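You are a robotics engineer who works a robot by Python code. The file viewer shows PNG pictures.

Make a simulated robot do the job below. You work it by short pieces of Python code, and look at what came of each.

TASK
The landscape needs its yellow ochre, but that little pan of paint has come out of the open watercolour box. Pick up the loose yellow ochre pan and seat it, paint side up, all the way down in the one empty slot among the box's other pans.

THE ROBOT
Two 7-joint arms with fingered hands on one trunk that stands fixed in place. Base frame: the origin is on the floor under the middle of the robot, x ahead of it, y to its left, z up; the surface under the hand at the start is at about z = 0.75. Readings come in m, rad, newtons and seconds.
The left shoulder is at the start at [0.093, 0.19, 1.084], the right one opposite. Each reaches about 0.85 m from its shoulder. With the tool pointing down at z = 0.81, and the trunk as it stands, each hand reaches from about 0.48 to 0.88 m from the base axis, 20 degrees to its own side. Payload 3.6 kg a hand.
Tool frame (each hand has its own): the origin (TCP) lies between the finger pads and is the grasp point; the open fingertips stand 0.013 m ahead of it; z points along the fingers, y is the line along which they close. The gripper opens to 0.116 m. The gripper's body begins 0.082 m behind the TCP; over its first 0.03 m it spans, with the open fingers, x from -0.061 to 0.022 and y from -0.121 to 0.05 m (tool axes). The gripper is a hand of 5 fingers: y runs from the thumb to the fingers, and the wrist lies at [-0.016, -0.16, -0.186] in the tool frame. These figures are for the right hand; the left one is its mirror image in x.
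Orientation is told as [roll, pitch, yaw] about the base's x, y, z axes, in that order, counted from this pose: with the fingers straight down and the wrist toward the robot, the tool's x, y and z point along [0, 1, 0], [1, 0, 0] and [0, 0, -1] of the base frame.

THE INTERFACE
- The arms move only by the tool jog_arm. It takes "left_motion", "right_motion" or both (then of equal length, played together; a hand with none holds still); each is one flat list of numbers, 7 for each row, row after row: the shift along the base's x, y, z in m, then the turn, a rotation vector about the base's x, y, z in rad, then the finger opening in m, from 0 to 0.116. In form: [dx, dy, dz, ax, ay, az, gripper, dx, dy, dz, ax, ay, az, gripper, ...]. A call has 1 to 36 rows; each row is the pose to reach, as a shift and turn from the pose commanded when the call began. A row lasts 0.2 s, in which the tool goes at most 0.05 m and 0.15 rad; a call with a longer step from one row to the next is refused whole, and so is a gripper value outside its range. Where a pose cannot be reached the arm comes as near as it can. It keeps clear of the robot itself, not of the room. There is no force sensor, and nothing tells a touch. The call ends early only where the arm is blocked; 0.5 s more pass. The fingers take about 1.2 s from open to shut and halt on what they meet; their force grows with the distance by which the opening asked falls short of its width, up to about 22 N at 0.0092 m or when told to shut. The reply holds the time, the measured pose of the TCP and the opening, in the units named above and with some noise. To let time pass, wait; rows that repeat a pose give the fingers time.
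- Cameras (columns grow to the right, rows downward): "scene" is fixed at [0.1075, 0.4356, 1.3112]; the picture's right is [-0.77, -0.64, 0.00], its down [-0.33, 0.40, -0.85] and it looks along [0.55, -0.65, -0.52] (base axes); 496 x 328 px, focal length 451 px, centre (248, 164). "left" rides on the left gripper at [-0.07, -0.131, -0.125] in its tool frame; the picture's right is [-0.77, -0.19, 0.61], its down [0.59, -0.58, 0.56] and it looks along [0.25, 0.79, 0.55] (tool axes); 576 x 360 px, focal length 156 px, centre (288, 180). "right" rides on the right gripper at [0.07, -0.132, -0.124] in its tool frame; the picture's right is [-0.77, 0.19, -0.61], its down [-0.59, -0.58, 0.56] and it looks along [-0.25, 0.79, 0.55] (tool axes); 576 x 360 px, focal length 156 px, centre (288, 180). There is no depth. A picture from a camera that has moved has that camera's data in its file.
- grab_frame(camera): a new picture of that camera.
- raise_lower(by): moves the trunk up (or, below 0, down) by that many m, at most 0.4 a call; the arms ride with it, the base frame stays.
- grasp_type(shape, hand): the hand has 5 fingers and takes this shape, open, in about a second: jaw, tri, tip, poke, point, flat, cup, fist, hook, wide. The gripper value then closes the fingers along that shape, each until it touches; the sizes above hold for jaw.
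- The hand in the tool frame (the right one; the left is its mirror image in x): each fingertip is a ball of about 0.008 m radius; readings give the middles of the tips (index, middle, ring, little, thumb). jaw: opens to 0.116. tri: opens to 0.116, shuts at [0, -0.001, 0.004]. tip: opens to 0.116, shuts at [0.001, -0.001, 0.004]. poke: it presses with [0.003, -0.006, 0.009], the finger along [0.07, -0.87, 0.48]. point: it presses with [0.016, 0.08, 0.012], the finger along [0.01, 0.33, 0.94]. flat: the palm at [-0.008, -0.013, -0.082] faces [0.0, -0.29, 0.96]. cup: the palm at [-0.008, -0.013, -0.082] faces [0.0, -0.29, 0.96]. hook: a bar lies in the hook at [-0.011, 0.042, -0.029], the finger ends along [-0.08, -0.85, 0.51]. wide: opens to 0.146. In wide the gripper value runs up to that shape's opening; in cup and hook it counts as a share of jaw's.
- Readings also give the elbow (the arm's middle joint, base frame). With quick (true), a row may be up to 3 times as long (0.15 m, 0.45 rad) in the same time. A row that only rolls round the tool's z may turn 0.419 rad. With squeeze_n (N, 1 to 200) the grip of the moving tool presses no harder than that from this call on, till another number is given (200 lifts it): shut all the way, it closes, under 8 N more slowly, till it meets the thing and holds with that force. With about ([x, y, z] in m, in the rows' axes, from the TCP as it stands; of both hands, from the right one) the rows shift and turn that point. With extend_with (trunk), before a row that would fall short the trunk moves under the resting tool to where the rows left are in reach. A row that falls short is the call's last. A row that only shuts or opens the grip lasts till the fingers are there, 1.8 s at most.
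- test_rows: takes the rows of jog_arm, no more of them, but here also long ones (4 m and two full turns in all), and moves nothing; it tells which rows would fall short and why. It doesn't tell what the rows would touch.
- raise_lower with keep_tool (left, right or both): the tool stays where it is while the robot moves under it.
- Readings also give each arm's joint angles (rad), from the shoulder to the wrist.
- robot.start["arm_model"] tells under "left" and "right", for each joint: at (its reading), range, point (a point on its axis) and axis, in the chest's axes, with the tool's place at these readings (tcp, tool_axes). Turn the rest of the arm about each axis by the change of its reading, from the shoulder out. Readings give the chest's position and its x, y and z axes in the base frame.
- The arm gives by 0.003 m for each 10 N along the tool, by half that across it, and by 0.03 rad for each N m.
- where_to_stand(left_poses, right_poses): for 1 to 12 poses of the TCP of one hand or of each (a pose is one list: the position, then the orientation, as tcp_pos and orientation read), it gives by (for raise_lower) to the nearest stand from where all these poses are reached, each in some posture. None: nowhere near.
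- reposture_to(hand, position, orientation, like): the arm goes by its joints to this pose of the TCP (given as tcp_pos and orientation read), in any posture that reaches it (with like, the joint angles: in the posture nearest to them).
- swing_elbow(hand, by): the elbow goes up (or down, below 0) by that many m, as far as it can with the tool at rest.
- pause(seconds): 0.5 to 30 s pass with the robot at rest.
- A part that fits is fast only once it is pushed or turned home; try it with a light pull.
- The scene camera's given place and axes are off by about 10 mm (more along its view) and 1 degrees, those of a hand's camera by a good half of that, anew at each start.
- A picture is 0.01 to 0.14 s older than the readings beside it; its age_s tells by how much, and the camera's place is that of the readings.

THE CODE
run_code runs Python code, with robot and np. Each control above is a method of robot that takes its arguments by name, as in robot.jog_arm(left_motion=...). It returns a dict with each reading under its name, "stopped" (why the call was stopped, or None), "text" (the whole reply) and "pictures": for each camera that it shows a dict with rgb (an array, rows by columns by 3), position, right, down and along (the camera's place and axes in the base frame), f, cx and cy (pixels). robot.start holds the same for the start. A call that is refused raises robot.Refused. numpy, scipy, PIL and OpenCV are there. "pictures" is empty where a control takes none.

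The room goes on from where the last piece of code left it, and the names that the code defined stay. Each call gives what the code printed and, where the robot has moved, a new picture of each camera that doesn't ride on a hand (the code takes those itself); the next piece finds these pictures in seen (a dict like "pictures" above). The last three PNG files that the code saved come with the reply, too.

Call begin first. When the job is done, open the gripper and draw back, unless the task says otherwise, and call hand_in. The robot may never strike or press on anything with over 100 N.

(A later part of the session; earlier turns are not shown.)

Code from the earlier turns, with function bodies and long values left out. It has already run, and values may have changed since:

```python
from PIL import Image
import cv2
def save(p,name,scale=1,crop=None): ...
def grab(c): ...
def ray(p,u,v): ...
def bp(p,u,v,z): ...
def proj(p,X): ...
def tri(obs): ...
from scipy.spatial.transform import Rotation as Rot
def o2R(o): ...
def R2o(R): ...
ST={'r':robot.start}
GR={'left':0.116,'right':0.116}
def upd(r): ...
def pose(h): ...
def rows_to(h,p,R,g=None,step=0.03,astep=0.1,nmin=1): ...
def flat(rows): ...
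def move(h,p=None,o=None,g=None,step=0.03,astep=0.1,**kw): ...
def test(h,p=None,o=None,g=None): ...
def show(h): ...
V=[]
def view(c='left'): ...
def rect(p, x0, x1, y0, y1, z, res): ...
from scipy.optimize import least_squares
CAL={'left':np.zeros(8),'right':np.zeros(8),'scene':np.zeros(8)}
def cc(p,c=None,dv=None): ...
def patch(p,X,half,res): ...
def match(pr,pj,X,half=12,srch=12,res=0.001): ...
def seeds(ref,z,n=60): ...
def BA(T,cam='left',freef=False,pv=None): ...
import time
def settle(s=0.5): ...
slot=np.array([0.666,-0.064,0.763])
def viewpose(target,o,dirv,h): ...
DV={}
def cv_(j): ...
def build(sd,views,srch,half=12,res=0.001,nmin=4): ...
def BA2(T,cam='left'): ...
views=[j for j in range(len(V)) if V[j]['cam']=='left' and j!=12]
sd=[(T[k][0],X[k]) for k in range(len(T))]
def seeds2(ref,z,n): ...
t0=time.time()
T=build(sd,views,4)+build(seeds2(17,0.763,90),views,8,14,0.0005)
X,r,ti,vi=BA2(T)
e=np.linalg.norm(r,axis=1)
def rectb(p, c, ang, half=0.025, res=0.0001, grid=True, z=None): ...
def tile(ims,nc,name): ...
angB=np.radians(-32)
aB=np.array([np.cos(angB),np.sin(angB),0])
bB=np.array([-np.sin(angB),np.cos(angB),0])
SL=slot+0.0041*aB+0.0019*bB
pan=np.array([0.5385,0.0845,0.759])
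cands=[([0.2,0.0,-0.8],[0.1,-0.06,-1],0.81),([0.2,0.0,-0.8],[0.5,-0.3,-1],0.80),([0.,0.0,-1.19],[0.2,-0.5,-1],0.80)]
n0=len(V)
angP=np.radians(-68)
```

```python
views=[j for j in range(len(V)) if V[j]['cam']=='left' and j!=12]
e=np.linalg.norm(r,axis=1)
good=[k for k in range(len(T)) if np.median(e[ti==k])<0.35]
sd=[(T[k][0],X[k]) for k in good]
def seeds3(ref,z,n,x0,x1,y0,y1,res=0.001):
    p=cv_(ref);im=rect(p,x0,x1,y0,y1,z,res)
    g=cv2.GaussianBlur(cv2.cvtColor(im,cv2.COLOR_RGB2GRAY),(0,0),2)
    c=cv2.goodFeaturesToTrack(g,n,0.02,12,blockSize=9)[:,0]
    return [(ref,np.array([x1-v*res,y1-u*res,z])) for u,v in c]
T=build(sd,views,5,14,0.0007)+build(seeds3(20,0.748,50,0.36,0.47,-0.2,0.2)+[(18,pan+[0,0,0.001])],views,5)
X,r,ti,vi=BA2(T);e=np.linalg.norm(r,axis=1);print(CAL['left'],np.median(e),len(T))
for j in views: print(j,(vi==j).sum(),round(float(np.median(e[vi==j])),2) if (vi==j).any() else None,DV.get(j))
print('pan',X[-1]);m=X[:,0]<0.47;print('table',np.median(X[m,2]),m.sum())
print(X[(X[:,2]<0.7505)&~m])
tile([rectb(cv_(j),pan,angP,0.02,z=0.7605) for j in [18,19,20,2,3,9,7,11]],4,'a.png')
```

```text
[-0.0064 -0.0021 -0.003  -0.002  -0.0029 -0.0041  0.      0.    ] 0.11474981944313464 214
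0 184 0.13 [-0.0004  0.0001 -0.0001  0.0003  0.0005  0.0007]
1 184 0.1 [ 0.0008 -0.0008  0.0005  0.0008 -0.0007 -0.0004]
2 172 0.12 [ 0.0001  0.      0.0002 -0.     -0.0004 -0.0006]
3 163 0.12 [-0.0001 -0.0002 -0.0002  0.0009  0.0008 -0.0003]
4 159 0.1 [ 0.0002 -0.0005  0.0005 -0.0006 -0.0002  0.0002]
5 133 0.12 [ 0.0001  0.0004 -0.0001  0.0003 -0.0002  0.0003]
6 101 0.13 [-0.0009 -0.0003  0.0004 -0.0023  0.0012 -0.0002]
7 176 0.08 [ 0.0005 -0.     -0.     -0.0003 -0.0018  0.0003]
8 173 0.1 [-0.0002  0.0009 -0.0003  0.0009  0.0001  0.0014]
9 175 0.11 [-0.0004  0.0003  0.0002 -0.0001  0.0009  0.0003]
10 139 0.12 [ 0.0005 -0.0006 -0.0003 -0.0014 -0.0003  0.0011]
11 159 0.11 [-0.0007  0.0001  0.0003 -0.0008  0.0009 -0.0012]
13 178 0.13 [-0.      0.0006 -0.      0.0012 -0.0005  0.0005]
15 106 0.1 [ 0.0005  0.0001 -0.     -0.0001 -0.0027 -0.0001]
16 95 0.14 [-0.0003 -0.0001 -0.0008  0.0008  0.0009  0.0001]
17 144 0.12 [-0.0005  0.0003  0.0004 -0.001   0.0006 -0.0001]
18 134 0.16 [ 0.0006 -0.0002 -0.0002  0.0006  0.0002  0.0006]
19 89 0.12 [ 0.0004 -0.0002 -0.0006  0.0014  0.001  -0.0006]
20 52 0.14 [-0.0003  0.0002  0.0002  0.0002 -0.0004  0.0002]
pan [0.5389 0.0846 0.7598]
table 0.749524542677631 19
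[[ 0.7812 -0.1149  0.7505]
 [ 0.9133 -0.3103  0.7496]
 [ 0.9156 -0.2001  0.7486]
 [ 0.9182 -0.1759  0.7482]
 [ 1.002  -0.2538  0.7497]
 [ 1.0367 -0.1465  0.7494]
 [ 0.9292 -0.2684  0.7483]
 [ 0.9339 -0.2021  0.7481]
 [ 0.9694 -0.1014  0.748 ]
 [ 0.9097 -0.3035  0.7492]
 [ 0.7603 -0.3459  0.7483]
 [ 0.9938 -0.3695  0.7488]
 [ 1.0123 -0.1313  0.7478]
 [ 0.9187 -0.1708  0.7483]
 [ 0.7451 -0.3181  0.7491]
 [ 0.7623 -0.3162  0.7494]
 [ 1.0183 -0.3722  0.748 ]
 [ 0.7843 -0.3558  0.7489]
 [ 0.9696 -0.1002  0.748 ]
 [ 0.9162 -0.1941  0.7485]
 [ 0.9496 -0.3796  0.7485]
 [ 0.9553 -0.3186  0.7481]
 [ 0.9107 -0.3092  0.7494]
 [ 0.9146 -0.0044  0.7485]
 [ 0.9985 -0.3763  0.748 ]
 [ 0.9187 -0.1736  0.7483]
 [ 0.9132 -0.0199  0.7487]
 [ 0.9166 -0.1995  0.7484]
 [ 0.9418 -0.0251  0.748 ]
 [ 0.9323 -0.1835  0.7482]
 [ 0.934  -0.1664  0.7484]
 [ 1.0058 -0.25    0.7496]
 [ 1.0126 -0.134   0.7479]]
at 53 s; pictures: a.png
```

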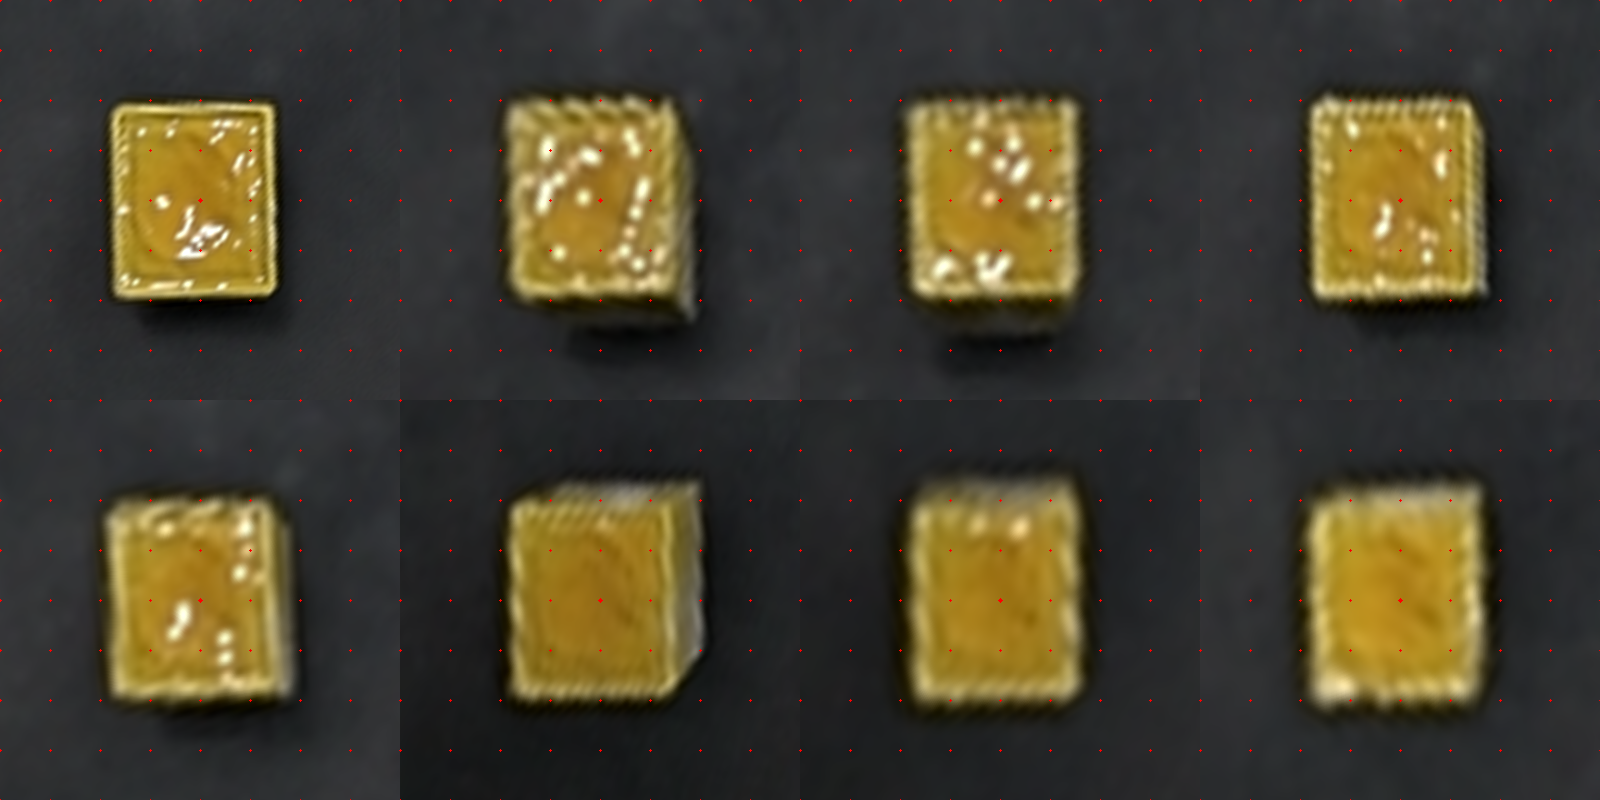

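```python
e=np.linalg.norm(r,axis=1)
good=[k for k in range(len(T)) if np.median(e[ti==k])<0.25 and np.hypot(X[k,0]-0.539,X[k,1]-0.085)>0.03]
MAP=[(T[k][0],X[k].copy()) for k in good];print(len(MAP))
pTs=[];ATs=[]
for j in views:
    if j<12: continue
    p=cc(V[j]);A=np.stack([p['right'],p['down'],p['along']],1)
    pTs.append(V[j]['tR'].T@(p['position']-V[j]['tp']));ATs.append(V[j]['tR'].T@A)
print(np.array(pTs))
pT=np.mean(pTs,0);AT=Rot.from_matrix(np.array(ATs)).mean().as_matrix()
def toolvis(j):
    p=cv_(j);A=np.stack([p['right'],p['down'],p['along']],1);R=A@AT.T;return p['position']-R@pT,R
def locate(j,srch=5,half=14,res=0.0007,prior=1.0,verbose=True,MAP_=None):
    for it in range(2):
        C=cv_(j);Xs=[];us=[]
        for ref,Xk in (MAP_ or MAP):
            m=match(cv_(ref),C,Xk,half,srch if it==0 else 3,res)
            if m: Xs.append(Xk);us.append(m[0])
        Xs=np.array(Xs);us=np.array(us)
        if len(Xs)<6: print('few',len(Xs));return
        sg=np.array([0.0006]*3+[0.002]*3)*prior
        f=lambda d:np.r_[(proj(cc(V[j],dv=d),Xs)-us).ravel()/0.25,d/sg]
        s=least_squares(f,DV.get(j,np.zeros(6)),loss='soft_l1',x_scale=0.001);DV[j]=s.x
    ee=np.linalg.norm(proj(cv_(j),Xs)-us,axis=1)
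    if verbose: print('view',j,'n',len(Xs),'err',round(float(np.median(ee)),2),'dv',DV[j])
PAN=np.array([0.5391,0.0847,0.7605]);angP=np.radians(-67.7)
pinch=np.array([-0.0006,-0.0008,0.004])
Rg=o2R([0,0,angP]);pg=PAN+[0,0,0.0003]-Rg@pinch;print(pg)
print(test('left',pg+[0,0,0.02],Rg,0.036))
move('left',pg+[0,0,0.035],Rg,g=0.036);move('left',pg+[0,0,0.016],Rg);settle(0.6);show('left')
p=view();j=len(V)-1;locate(j);tp,tR=toolvis(j);print(tp,R2o(tR),'pan in tool',tR.T@(PAN-tp));print(p['tips'])
def overlay(j,pts,scale=10,crop=(255,170,335,250),circles=True):
    p=cv_(j);im=np.array(Image.fromarray(p['rgb'][crop[1]:crop[3],crop[0]:crop[2]]).resize(((crop[2]-crop[0])*scale,(crop[3]-crop[1])*scale),Image.BICUBIC))
    for q in pts:
        uv=(proj(p,np.array(q))-crop[:2])*scale
        cv2.polylines(im,[np.round(uv*16).astype(np.int32)],True,(255,0,0),1,cv2.LINE_AA,4)
    if circles:
        tp,tR=toolvis(j)
        for k in (0,4):
            c=tp+tR@V[j]['tips'][k];d=c-p['position'];d/=np.linalg.norm(d);u=np.cross(d,[0,0,1]);u/=np.linalg.norm(u);w=np.cross(d,u)
            th=np.linspace(0,2*np.pi,40);uv=(proj(p,c+0.008*(np.outer(np.cos(th),u)+np.outer(np.sin(th),w)))-crop[:2])*scale
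            cv2.polylines(im,[np.round(uv*16).astype(np.int32)],True,(0,255,0),1,cv2.LINE_AA,4)
    return im
def rectpts(c,ang,l=0.0193,w=0.0162):
    a=np.array([np.cos(ang),np.sin(ang),0]);b=np.array([-np.sin(ang),np.cos(ang),0])
    return np.array([c+a*l/2*s+b*w/2*t for s,t in((1,1),(1,-1),(-1,-1),(-1,1))])
save(overlay(j,[rectpts(PAN,angP)]),'a.png')
```

```text
190
[[-0.0685 -0.1317 -0.1326]
 [-0.066  -0.1309 -0.1313]
 [-0.0658 -0.1314 -0.1321]
 [-0.0658 -0.1313 -0.1313]
 [-0.0668 -0.1326 -0.1325]
 [-0.0677 -0.1327 -0.133 ]
 [-0.067  -0.1318 -0.1321]]
[0.54   0.0842 0.7648]
every row is in reach
left fingertips at the last pose, as now bent (base frame): [[0.547, 0.067, 0.78], [0.54, 0.106, 0.827], [0.554, 0.117, 0.836], [0.563, 0.124, 0.845], [0.533, 0.101, 0.781]]
left [0.5386, 0.0834, 0.7807] [-0.003, -0.001, -1.181] 0.0366 q [0.724, 0.894, -0.485, 1.782, 1.464, -1.042, -0.56] elb [0.2576, 0.4023, 0.9206] t 55.0
view 21 n 21 err 0.08 dv [ 0.0005 -0.0012 -0.0001 -0.0011 -0.0009  0.0017]
[0.539  0.0833 0.7808] [-0.0029 -0.0025 -1.1797] pan in tool [ 0.0006 -0.0013  0.0203]
[[-0.0002  0.0263  0.0048]
 [ 0.0091 -0.0193 -0.0409]
 [ 0.0252 -0.0264 -0.0512]
 [ 0.0366 -0.0287 -0.06  ]
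 [ 0.     -0.0283  0.0041]]
at 55 s; pictures: scene, a.png
```

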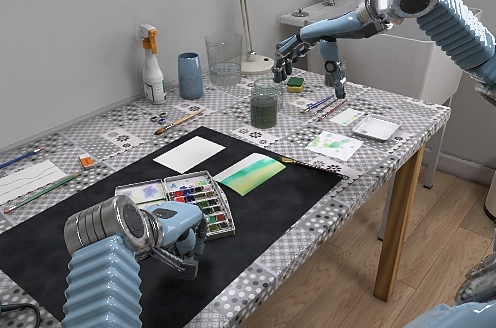

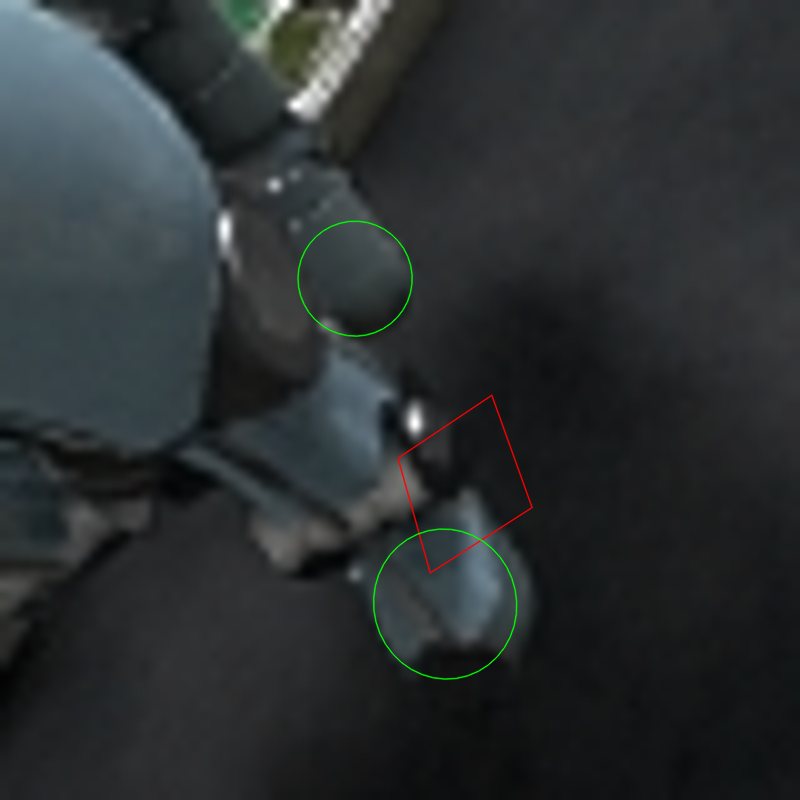

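```python
def gam(a,g=0.5): return (255*(np.asarray(a)/255.)**g).astype(np.uint8)
save(gam(V[21]['rgb']),'a.png',6,(220,130,400,300))
ps=view('scene');save(gam(ps['rgb'],0.7),'b.png',8,(140,210,240,300))
pr=view('right');save(gam(pr['rgb'],0.7),'c.png',5,(0,70,160,220))
```

```text
at 55 s; pictures: a.png, b.png, c.png
```

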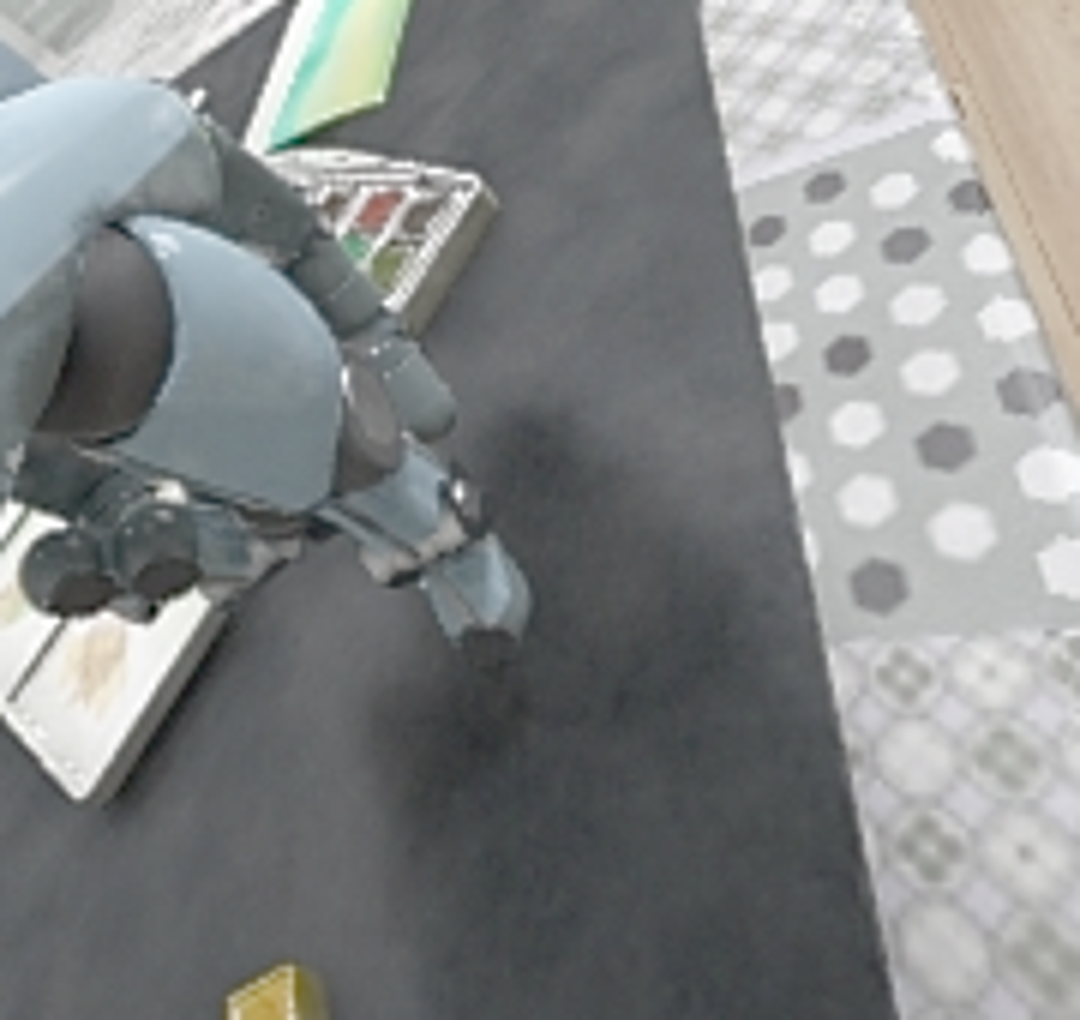

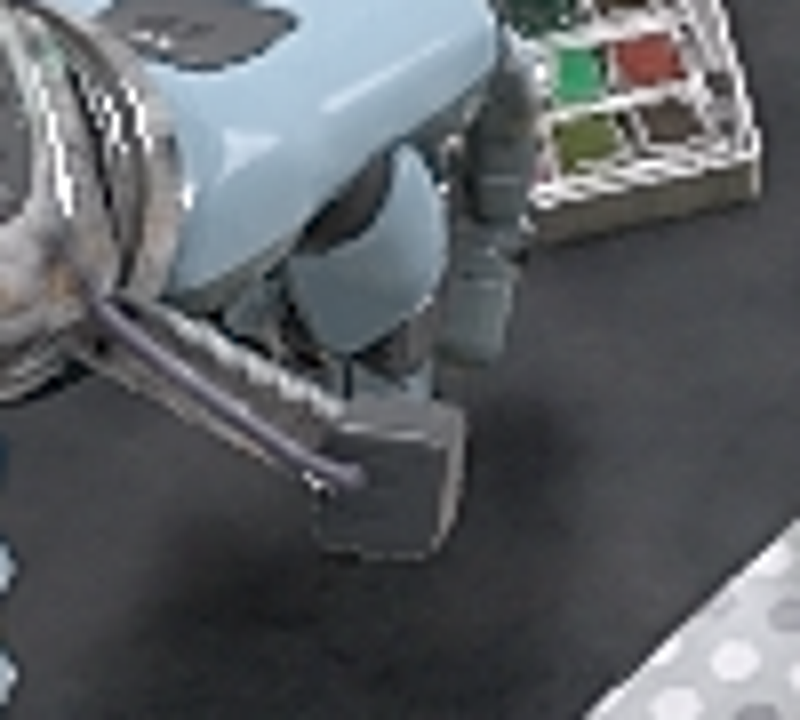

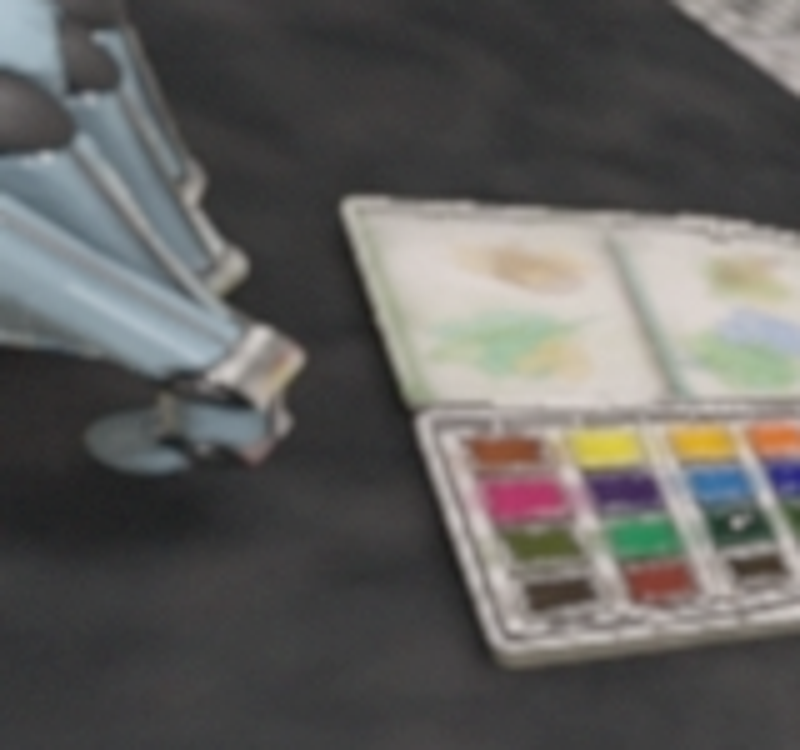

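```python
save(gam(V[21]['rgb'],0.7),'a.png',2)
q=V[21]['rgb'].astype(int);m=(q[...,0]>90)&(q[...,1]>70)&(q[...,2]<50);m[:280]=0;m[:,:230]=0;m[:,320:]=0
vv,uu=np.nonzero(m);print(uu.mean(),vv.mean(),bp(cv_(21),uu.mean()+.5,vv.mean()+.5,0.7605))
move('left',pg+[0,0,0.07],Rg);settle(0.6);show('left')
p=view();save(gam(p['rgb'],0.7),'b.png',2)
```

```text
263.7083333333333 303.81944444444446 [0.5787 0.1775 0.7605]
left [0.5415, 0.0858, 0.8339] [0.006, 0.0, -1.181] 0.0366 q [0.799, 0.944, -0.442, 1.836, 1.506, -1.115, -0.473] elb [0.2704, 0.4092, 0.9467] t 57.1
at 57 s; pictures: scene, a.png, b.png
```

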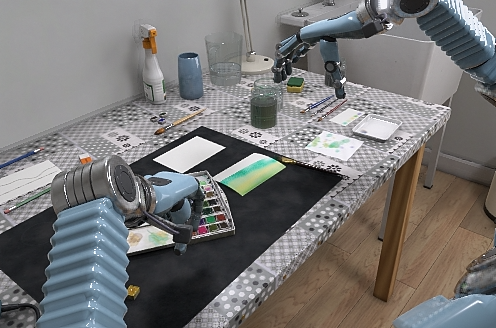

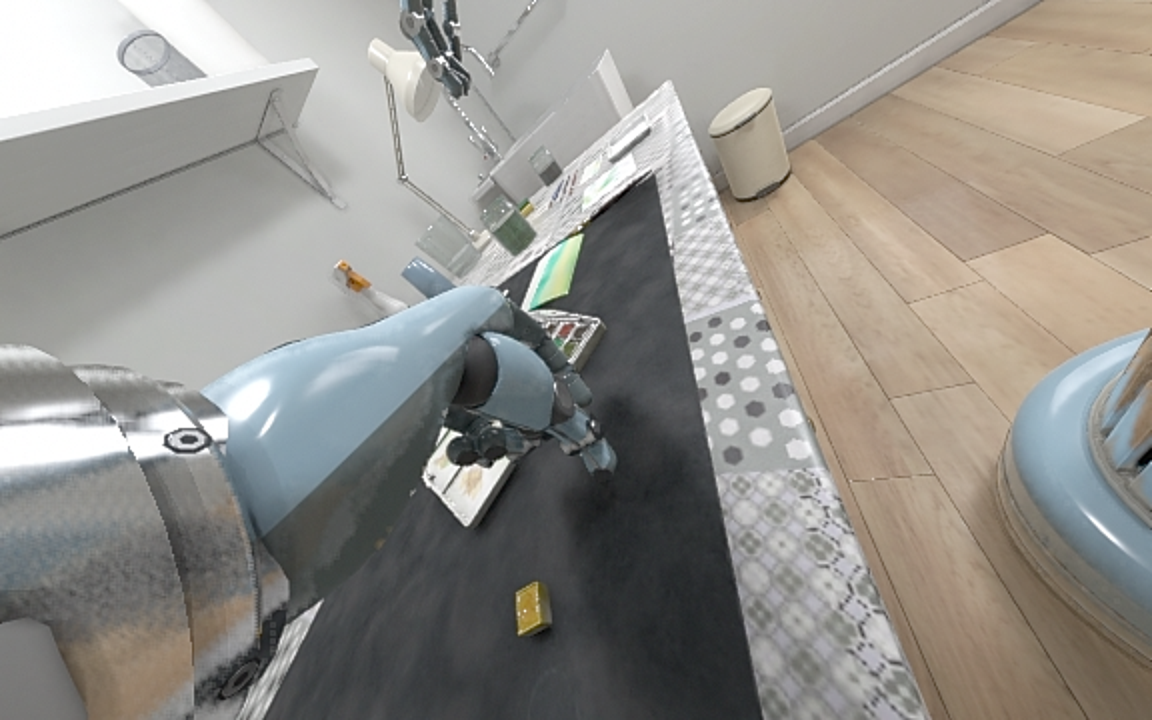

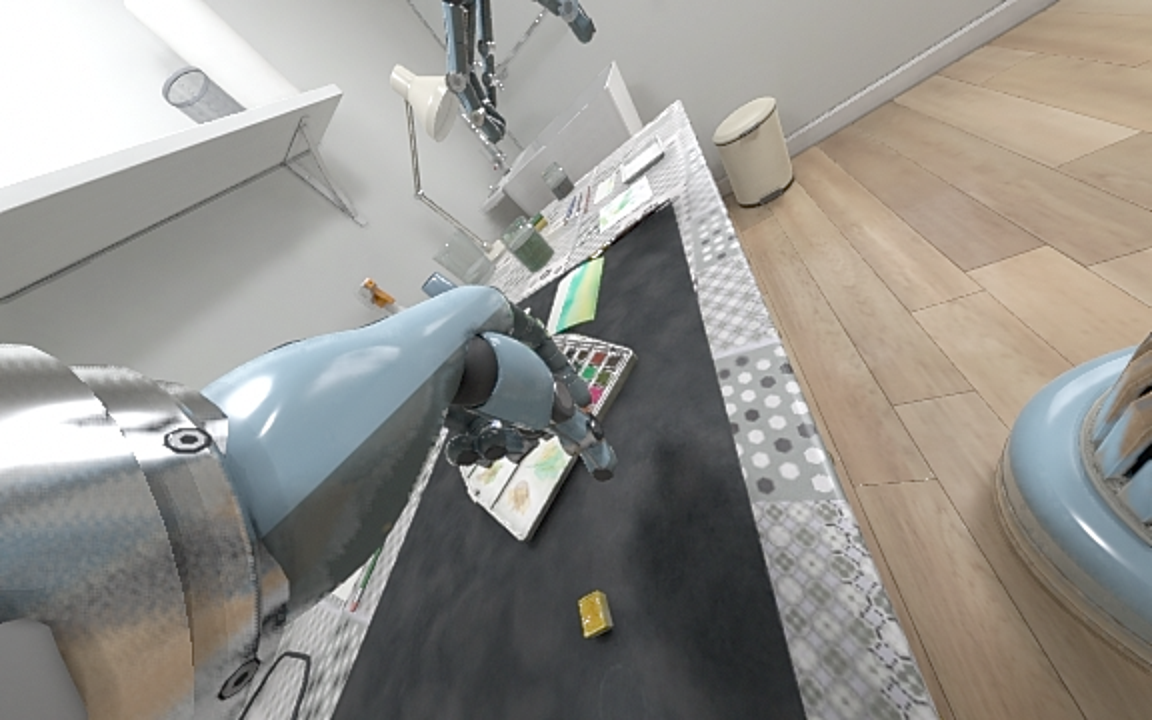

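```python
pan=np.array([0.5787,0.1775,0.7605])
cands=[([0.0,0.0,-0.7],[0.4,-0.3,-1],0.83),([0.15,0.0,-0.7],[0.1,-0.06,-1],0.82)]
js=[]
for o_,d_,h_ in cands:
    p_=viewpose(pan,o_,d_,h_);t=test('left',p_,o_);print(p_,t[:300])
    if not t.startswith('every'): continue
    move('left',p_,o_);settle(0.6);p=view();show('left');js.append(len(V)-1);locate(js[-1])
tile([rectb(cv_(j),pan,angP) for j in js],2,'a.png')
save(V[js[0]],'l.png',2)
tile([rectb(cv_(j),SL,angB,0.15,0.0005,False) for j in js+[2]],3,'b.png')
```

```text
[0.6462 0.205  0.83  ] every row is in reach
left fingertips at the last pose, as now bent (base frame): [[0.665, 0.186, 0.825], [0.636, 0.222, 0.871], [0.642, 0.24, 0.881], [0.647, 0.25, 0.89], [0.623, 0.22, 0.826]]
left [0.6436, 0.2009, 0.8286] [-0.001, 0.001, -0.704] 0.0366 q [0.799, 0.995, -0.377, 1.583, 1.342, -1.005, -0.284] elb [0.2689, 0.4185, 0.9595] t 59.4
view 25 n 105 err 0.18 dv [ 0.0002  0.0003 -0.      0.0026 -0.0003  0.0006]
[0.7183 0.1707 0.82  ] every row is in reach
left fingertips at the last pose, as now bent (base frame): [[0.74, 0.157, 0.816], [0.707, 0.187, 0.863], [0.711, 0.203, 0.875], [0.715, 0.213, 0.886], [0.698, 0.19, 0.817]]
left [0.7204, 0.17, 0.8184] [0.15, -0.002, -0.698] 0.0366 q [0.998, 0.819, -0.506, 1.332, 1.152, -0.937, -0.347] elb [0.3198, 0.3638, 0.9579] t 61.1
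view 26 n 114 err 0.26 dv [-0.0003 -0.0005 -0.0005  0.002  -0.0002  0.0003]
at 61 s; pictures: scene, a.png, l.png, b.png
```

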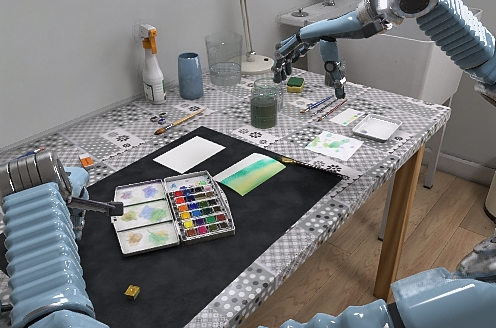

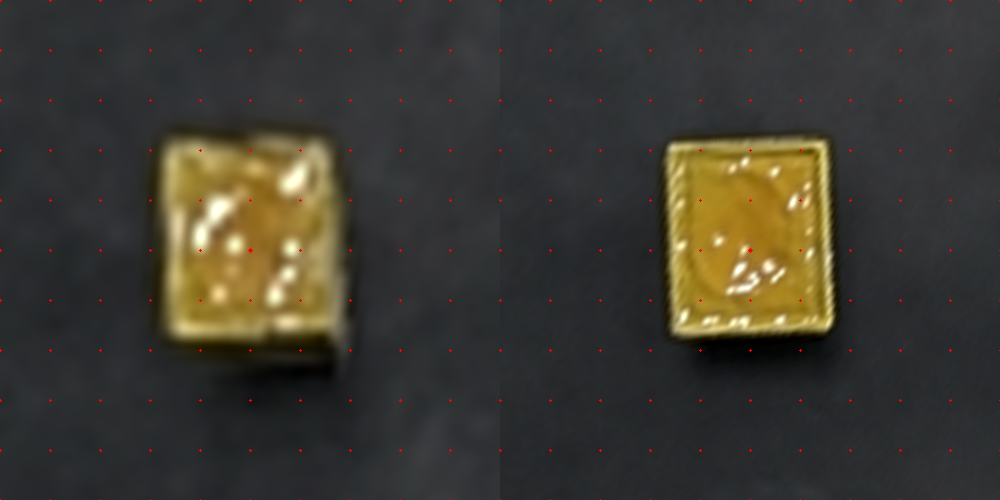

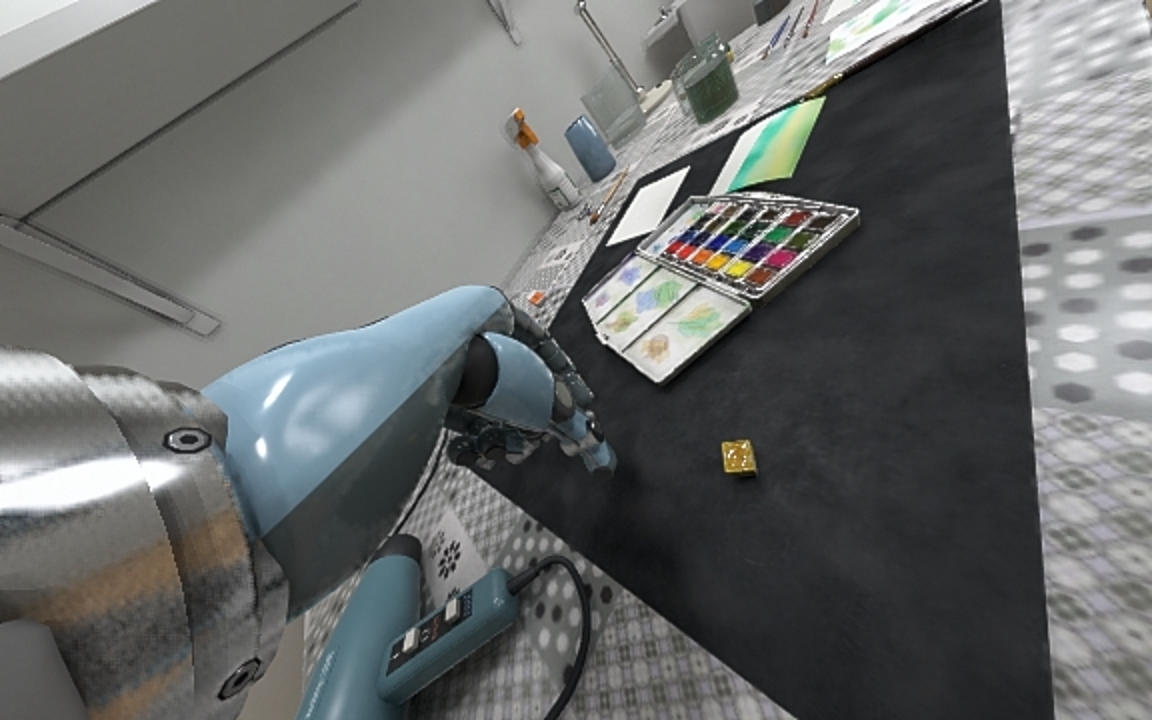

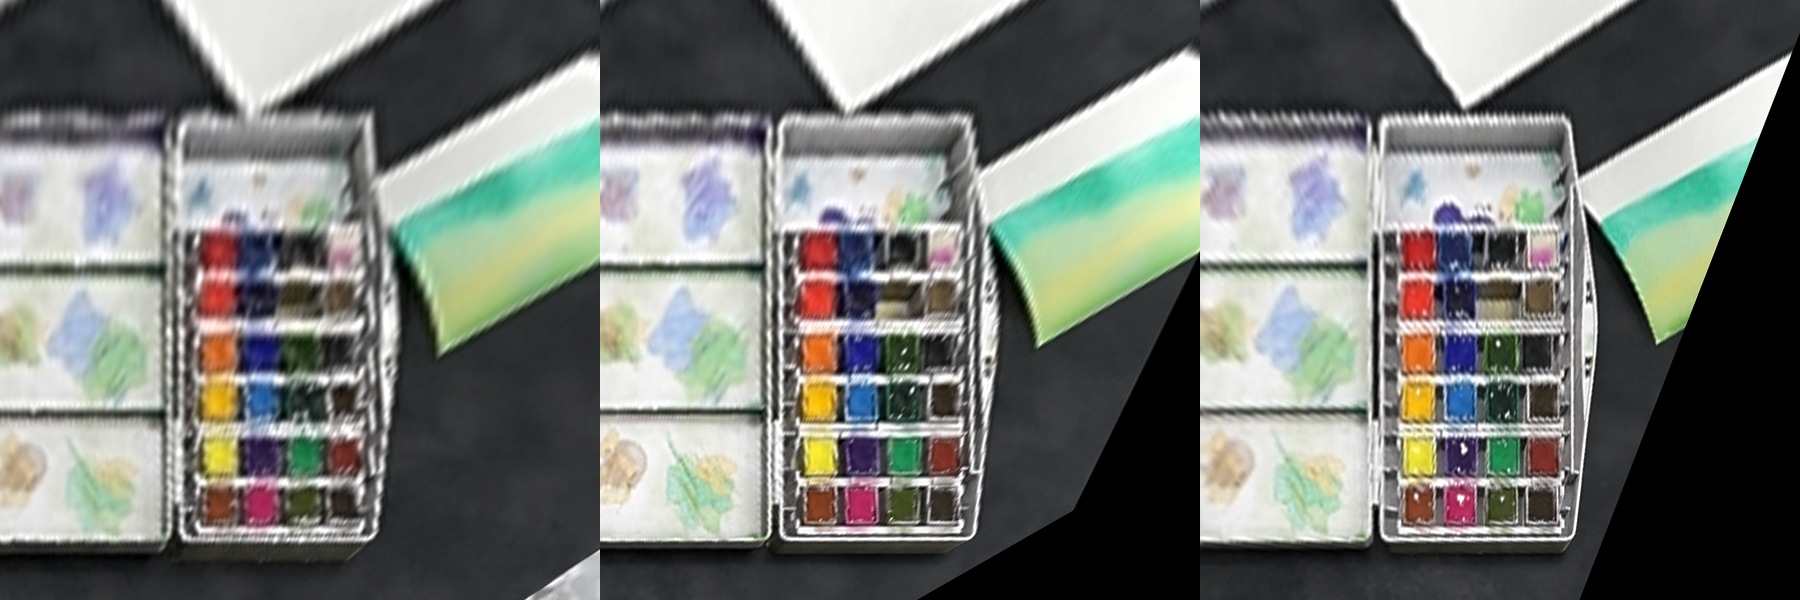

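```python
aP=np.array([np.cos(angP),np.sin(angP),0]);bP=np.array([-np.sin(angP),np.cos(angP),0])
PAN=pan+0.0012*aP+0.0001*bP;angP=np.radians(-66.2)
Rg=o2R([0,0,angP]);pg=PAN+[0,0,0.0003]-Rg@pinch;print(PAN,pg)
print(test('left',pg+[0,0,0.04],Rg)[:100])
move('left',pg+[0,0,0.045],Rg,step=0.02);settle(0.5);show('left')
p=view();j=len(V)-1;locate(j);tp,tR=toolvis(j);print(tp,R2o(tR),'pan in tool',tR.T@(PAN-tp))
im1=overlay(j,[rectpts(PAN,angP)],crop=(265,180,345,260))
move('left',pg+[0,0,0.016],Rg,step=0.01);settle(0.5);show('left')
p=view();j=len(V)-1;locate(j);tp,tR=toolvis(j);print(tp,R2o(tR),'pan in tool',tR.T@(PAN-tp))
im2=overlay(j,[rectpts(PAN,angP)],crop=(255,170,335,250))
save(gam(np.hstack([im1,im2]),0.7),'a.png')
```

```text
[0.5792 0.1764 0.7605] [0.5801 0.1759 0.7648]
every row is in reach
left fingertips at the last pose, as now bent (base frame): [[0.59, 0.155, 0.8
left [0.5779, 0.1775, 0.8127] [0.002, -0.002, -1.147] 0.0366 q [0.749, 0.998, -0.361, 1.569, 1.681, -1.152, -0.798] elb [0.2562, 0.4248, 0.951] t 63.7
view 27 n 35 err 0.17 dv [-0.0004 -0.0004  0.001  -0.0003  0.     -0.0019]
[0.5771 0.1782 0.8127] [ 0.0021 -0.0034 -1.1482] pan in tool [0.0011 0.0023 0.0522]
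left [0.5805, 0.1766, 0.7823] [0.004, -0.002, -1.156] 0.0366 q [0.731, 0.949, -0.384, 1.513, 1.662, -1.127, -0.866] elb [0.2564, 0.4176, 0.9371] t 65.3
view 28 n 32 err 0.15 dv [-0.0002  0.0001  0.0003 -0.0001 -0.0007  0.0009]
[0.5804 0.1757 0.7815] [ 0.0013 -0.0028 -1.1561] pan in tool [-0.0008 -0.0012  0.021 ]
at 65 s; pictures: scene, a.png
```

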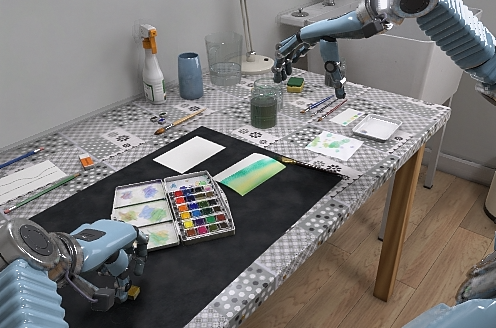

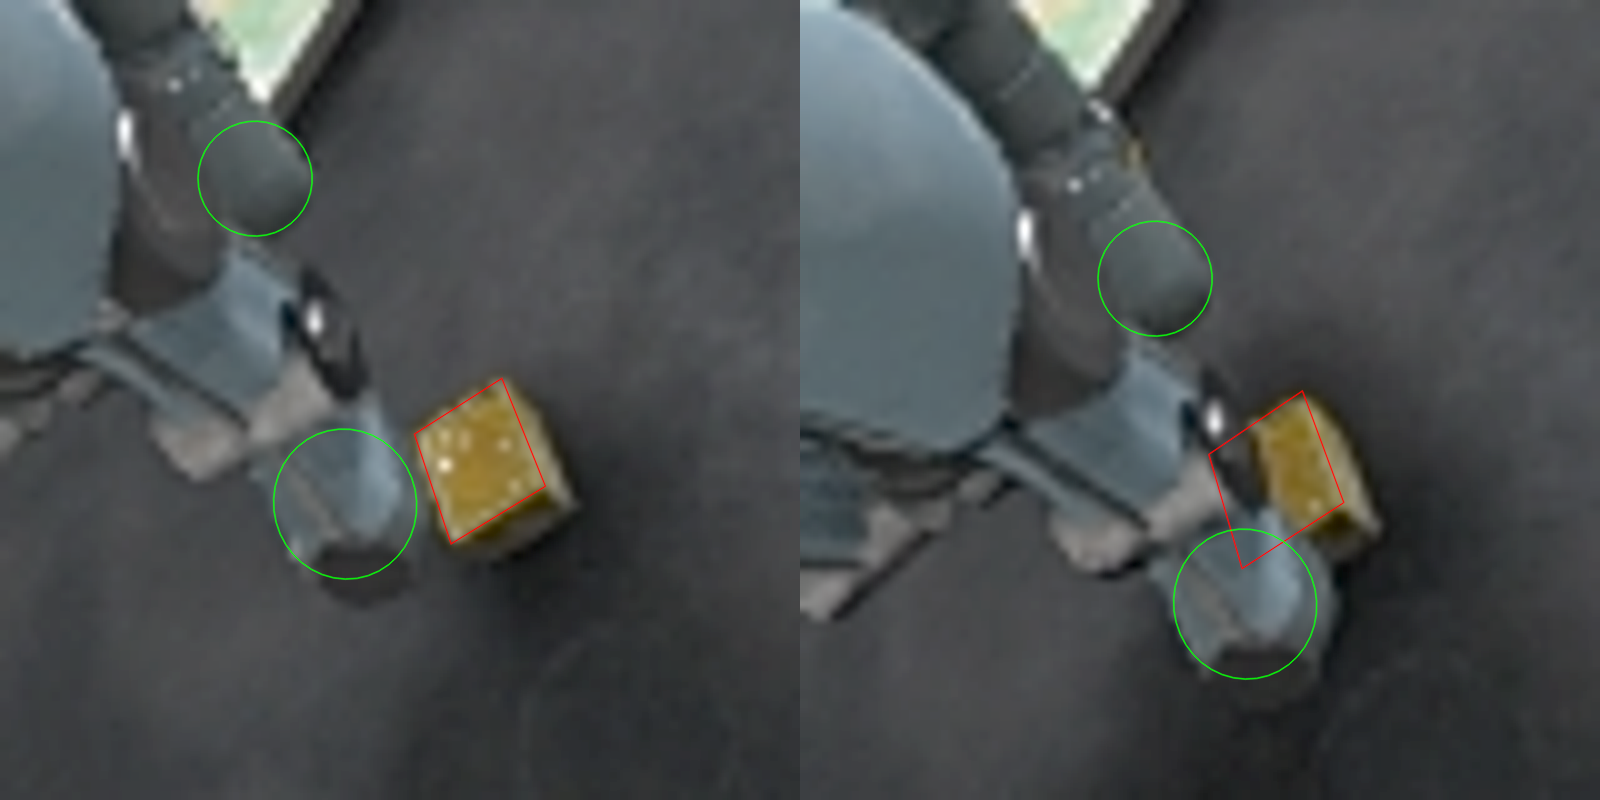

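```python
def jog(h,d,rv=(0,0,0),g=None,n=None,step=0.005,**kw):
    d=np.array(d,float);rv=np.array(rv,float)
    n=n or int(max(1,np.ceil(np.linalg.norm(d)/step),np.ceil(np.linalg.norm(rv)/0.08)))
    if g is not None: GR[h]=g
    rows=[list(d*(i+1)/n)+list(rv*(i+1)/n)+[GR[h]] for i in range(n)]
    return upd(robot.jog_arm(**{h+'_motion':flat(rows)},**kw))
def look(P=None):
    p=view();j=len(V)-1;locate(j);tp,tR=toolvis(j);print('vis',tp,R2o(tR),'read',ST['r']['left_tcp_pos'],ST['r']['left_orientation'],ST['r']['left_gripper_width'])
    if P is not None: print('  in tool',tR.T@(P-tp))
    return j
jog('left',[0,0,-0.012],step=0.004);settle(0.5);j=look(PAN)
im1=overlay(j,[rectpts(PAN,angP)],crop=(255,170,335,250))
save(gam(im1,0.7),'a.png')
```

```text
view 29 n 30 err 0.21 dv [-0.0008 -0.0001 -0.      0.0006  0.002   0.0024]
vis [0.5802 0.1779 0.7699] [ 0.0018 -0.0016 -1.1559] read [0.5812, 0.1764, 0.7693] [0.004, -0.002, -1.156] 0.0366
  in tool [-0.0014  0.0009  0.0094]
at 67 s; pictures: scene, a.png
```

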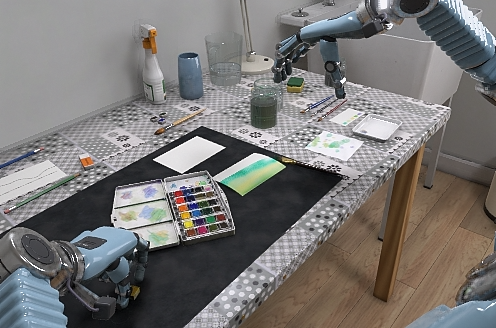

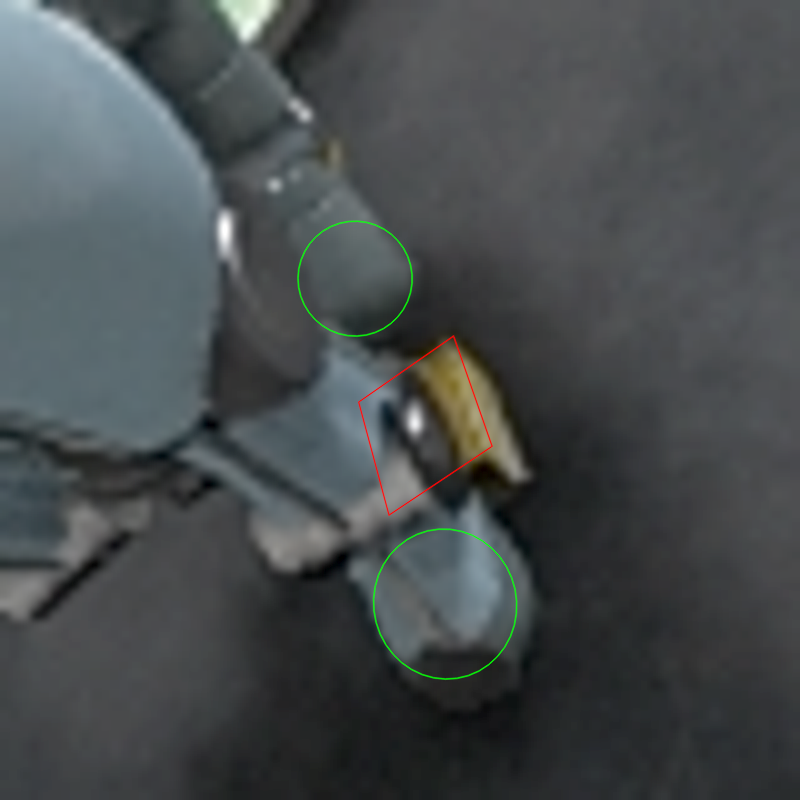

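```python
tp,tR=toolvis(j)
jog('left',tR@np.array([-0.0005,0.0006,0.0042]),step=0.003);settle(0.5);j=look(PAN);jb=j
im1=overlay(j,[rectpts(PAN,angP)],crop=(255,170,335,250))
r_=jog('left',[0,0,0],g=0.026);settle(0.5);j=look(PAN);print(V[j]['tips'][[0,4]])
im2=overlay(j,[rectpts(PAN,angP)],crop=(255,170,335,250))
save(gam(np.hstack([im1,im2]),0.7),'a.png')
r_=jog('left',[0,0,0],g=0.0,squeeze_n=4);settle(1.0);j=look(PAN);print(V[j]['tips'][[0,4]]);print(r_['text'][:300])
im2=overlay(j,[rectpts(PAN,angP)],crop=(255,170,335,250))
save(gam(im2,0.7),'b.png')
```

```text
view 30 n 29 err 0.18 dv [-0.0001 -0.0006  0.0001 -0.0005  0.      0.0012]
vis [0.5794 0.1758 0.7659] [ 0.      0.0027 -1.1633] read [0.5803, 0.1745, 0.7648] [0.0, 0.003, -1.165] 0.0366
  in tool [ 0.0001 -0.0006  0.0054]
view 31 n 26 err 0.24 dv [-0.0018  0.0011  0.0006 -0.0005  0.0005 -0.001 ]
vis [0.5793 0.1753 0.7655] [-0.0012  0.0041 -1.1636] read [0.5802, 0.1756, 0.7663] [0.0, 0.006, -1.164] 0.026
  in tool [ 0.0005 -0.0011  0.005 ]
[[-0.0001  0.0214  0.0052]
 [-0.0004 -0.0244  0.0056]]
view 32 n 26 err 0.18 dv [-0.0004  0.0003  0.0007 -0.0001  0.0013  0.0004]
vis [0.5792 0.1751 0.7656] [-0.0019  0.0065 -1.1637] read [0.5801, 0.1751, 0.766] [0.0, 0.008, -1.165] 0.0122
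  in tool [ 0.0006 -0.0012  0.0051]
[[-0.0018  0.014   0.0037]
 [-0.001  -0.0175  0.004 ]]
time_s: 71.2
left_tcp_pos: [0.5801, 0.1756, 0.7664]
left_orientation: [0.0, 0.008, -1.163]
left_gripper_width: 0.0115
left_shape: tip
left_fingertips: [[0.0001, 0.0142, 0.0054], [0.0093, -0.0224, -0.0434], [0.0256, -0.0275, -0.056], [0.0371, -0.0289, -0.0651], [-0.0009, -0.0173, 0.0045]]
left_joint
at 72 s; pictures: scene, a.png, b.png
```

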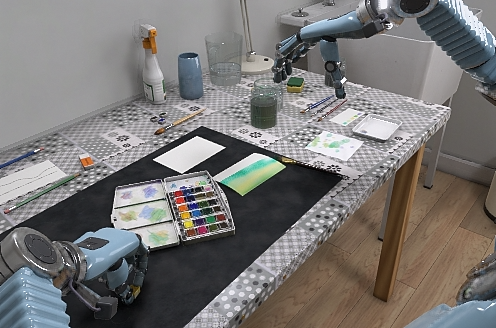

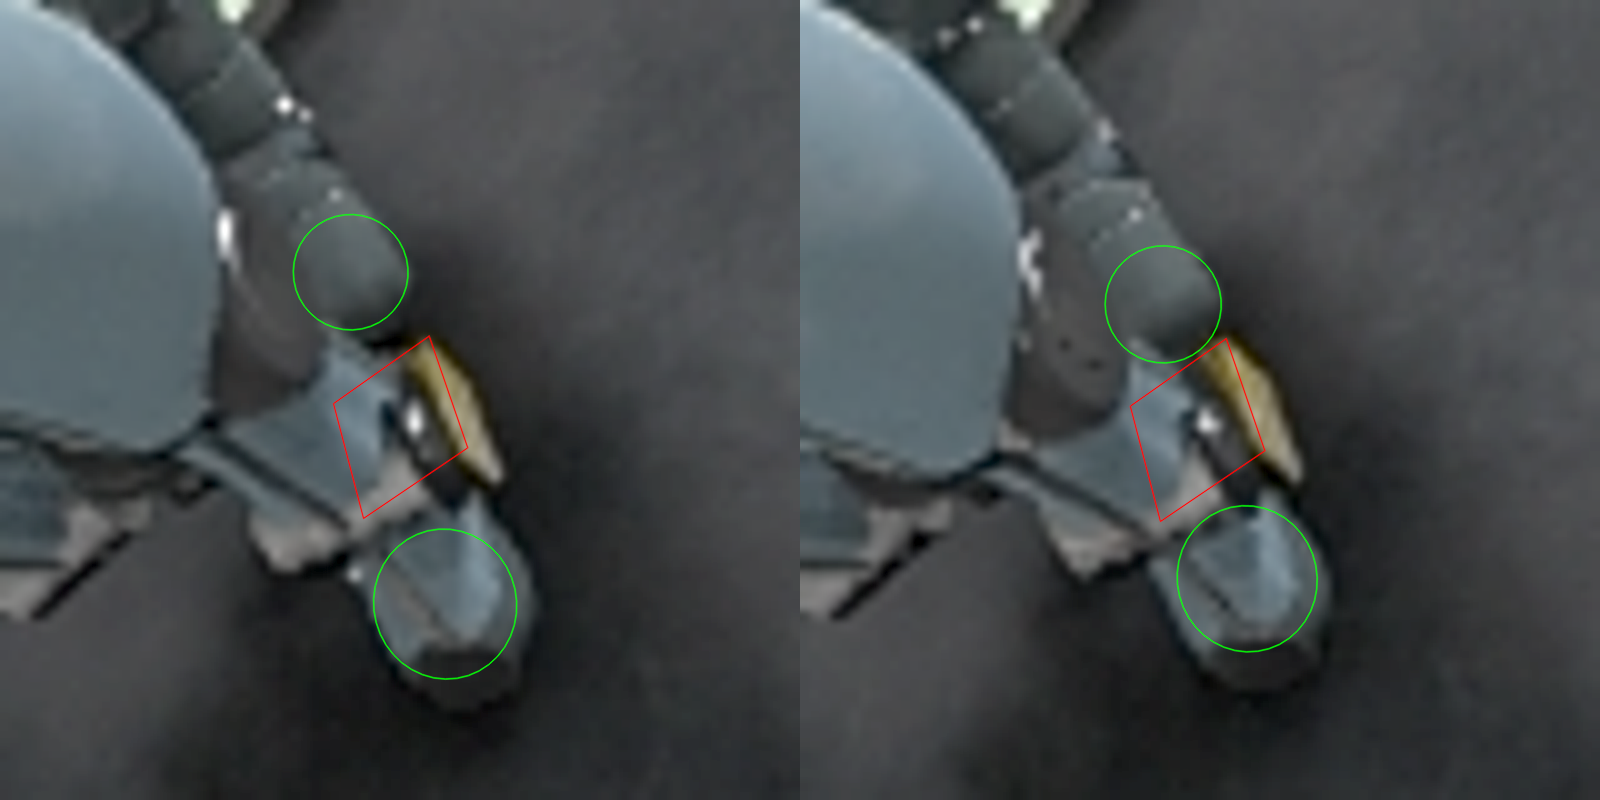

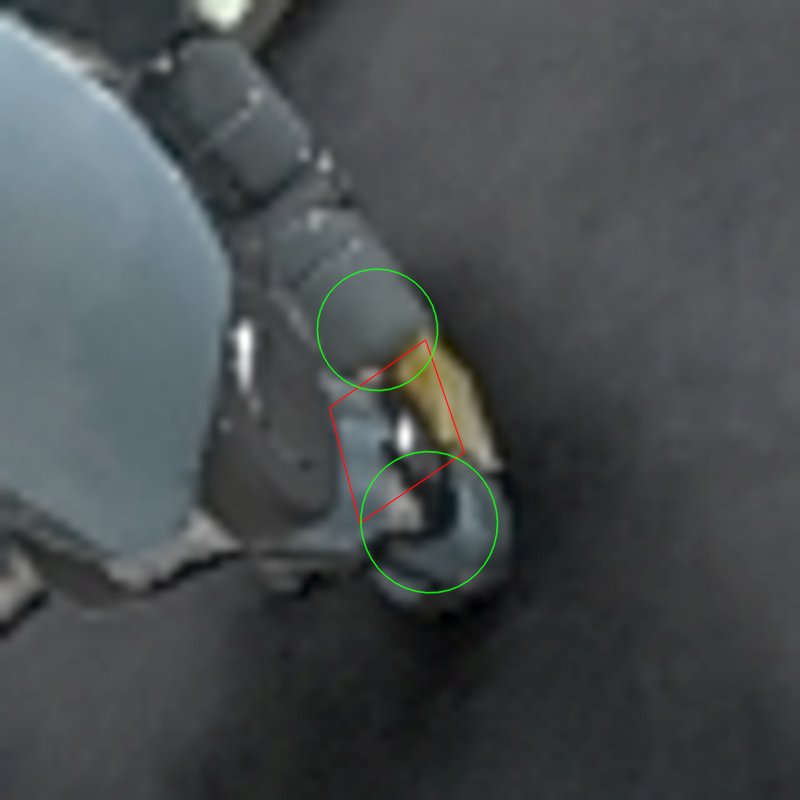

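```python
jc=j
jog('left',[0,0,0.012],step=0.003);settle(0.4);j=look();print(V[j]['tips'][[0,4]])
im1=overlay(j,[],crop=(255,170,335,250))
jog('left',[0,0,0.06],step=0.015);settle(0.4);j=look();print(V[j]['tips'][[0,4]])
im2=overlay(j,[],crop=(255,170,335,250))
save(gam(np.hstack([im1,im2]),0.7),'a.png')
save(V[j],'b.png',2)
```

```text
Traceback (most recent call last):
  File "code22", line 3, in <module>
    jog('left',[0,0,0.012],step=0.003);settle(0.4);j=look();print(V[j]['tips'][[0,4]])
                                       ~~~~~~^^^^^
  File "code9", line 2, in settle
    def settle(s=0.5): return upd(robot.pause(seconds=s))
                                  ~~~~~~~~~~~^^^^^^^^^^^
Refused: 0.4 is not a number from 0.5 to 30
at 73 s; pictures: scene
```

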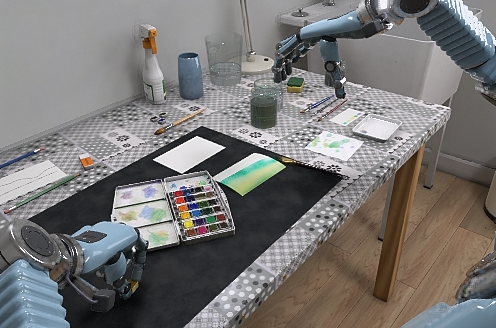

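```python
settle(0.5);j=look();print(V[j]['tips'][[0,4]])
im1=overlay(j,[],crop=(255,170,335,250))
jog('left',[0,0,0.06],step=0.015);settle(0.5);j=look();print(V[j]['tips'][[0,4]])
im2=overlay(j,[],crop=(255,170,335,250))
save(gam(np.hstack([im1,im2]),0.7),'a.png')
save(V[j],'b.png',2)
```

```text
view 33 n 36 err 0.22 dv [-0.0012  0.0004  0.0003 -0.0002  0.0009 -0.0001]
vis [0.5811 0.1756 0.7768] [-0.0014  0.0067 -1.1648] read [0.5815, 0.1758, 0.7756] [0.001, 0.004, -1.166] 0.0121
[[-0.0018  0.014   0.0037]
 [ 0.0003 -0.0173  0.0038]]
view 34 n 40 err 0.12 dv [-0.0011 -0.0001  0.0007 -0.0007  0.0008 -0.0001]
vis [0.5799 0.1774 0.837 ] [-0.0011  0.0053 -1.1644] read [0.5807, 0.1765, 0.8363] [0.001, 0.004, -1.166] 0.0121
[[-0.0018  0.014   0.0037]
 [ 0.0003 -0.0173  0.0038]]
at 75 s; pictures: scene, a.png, b.png
```

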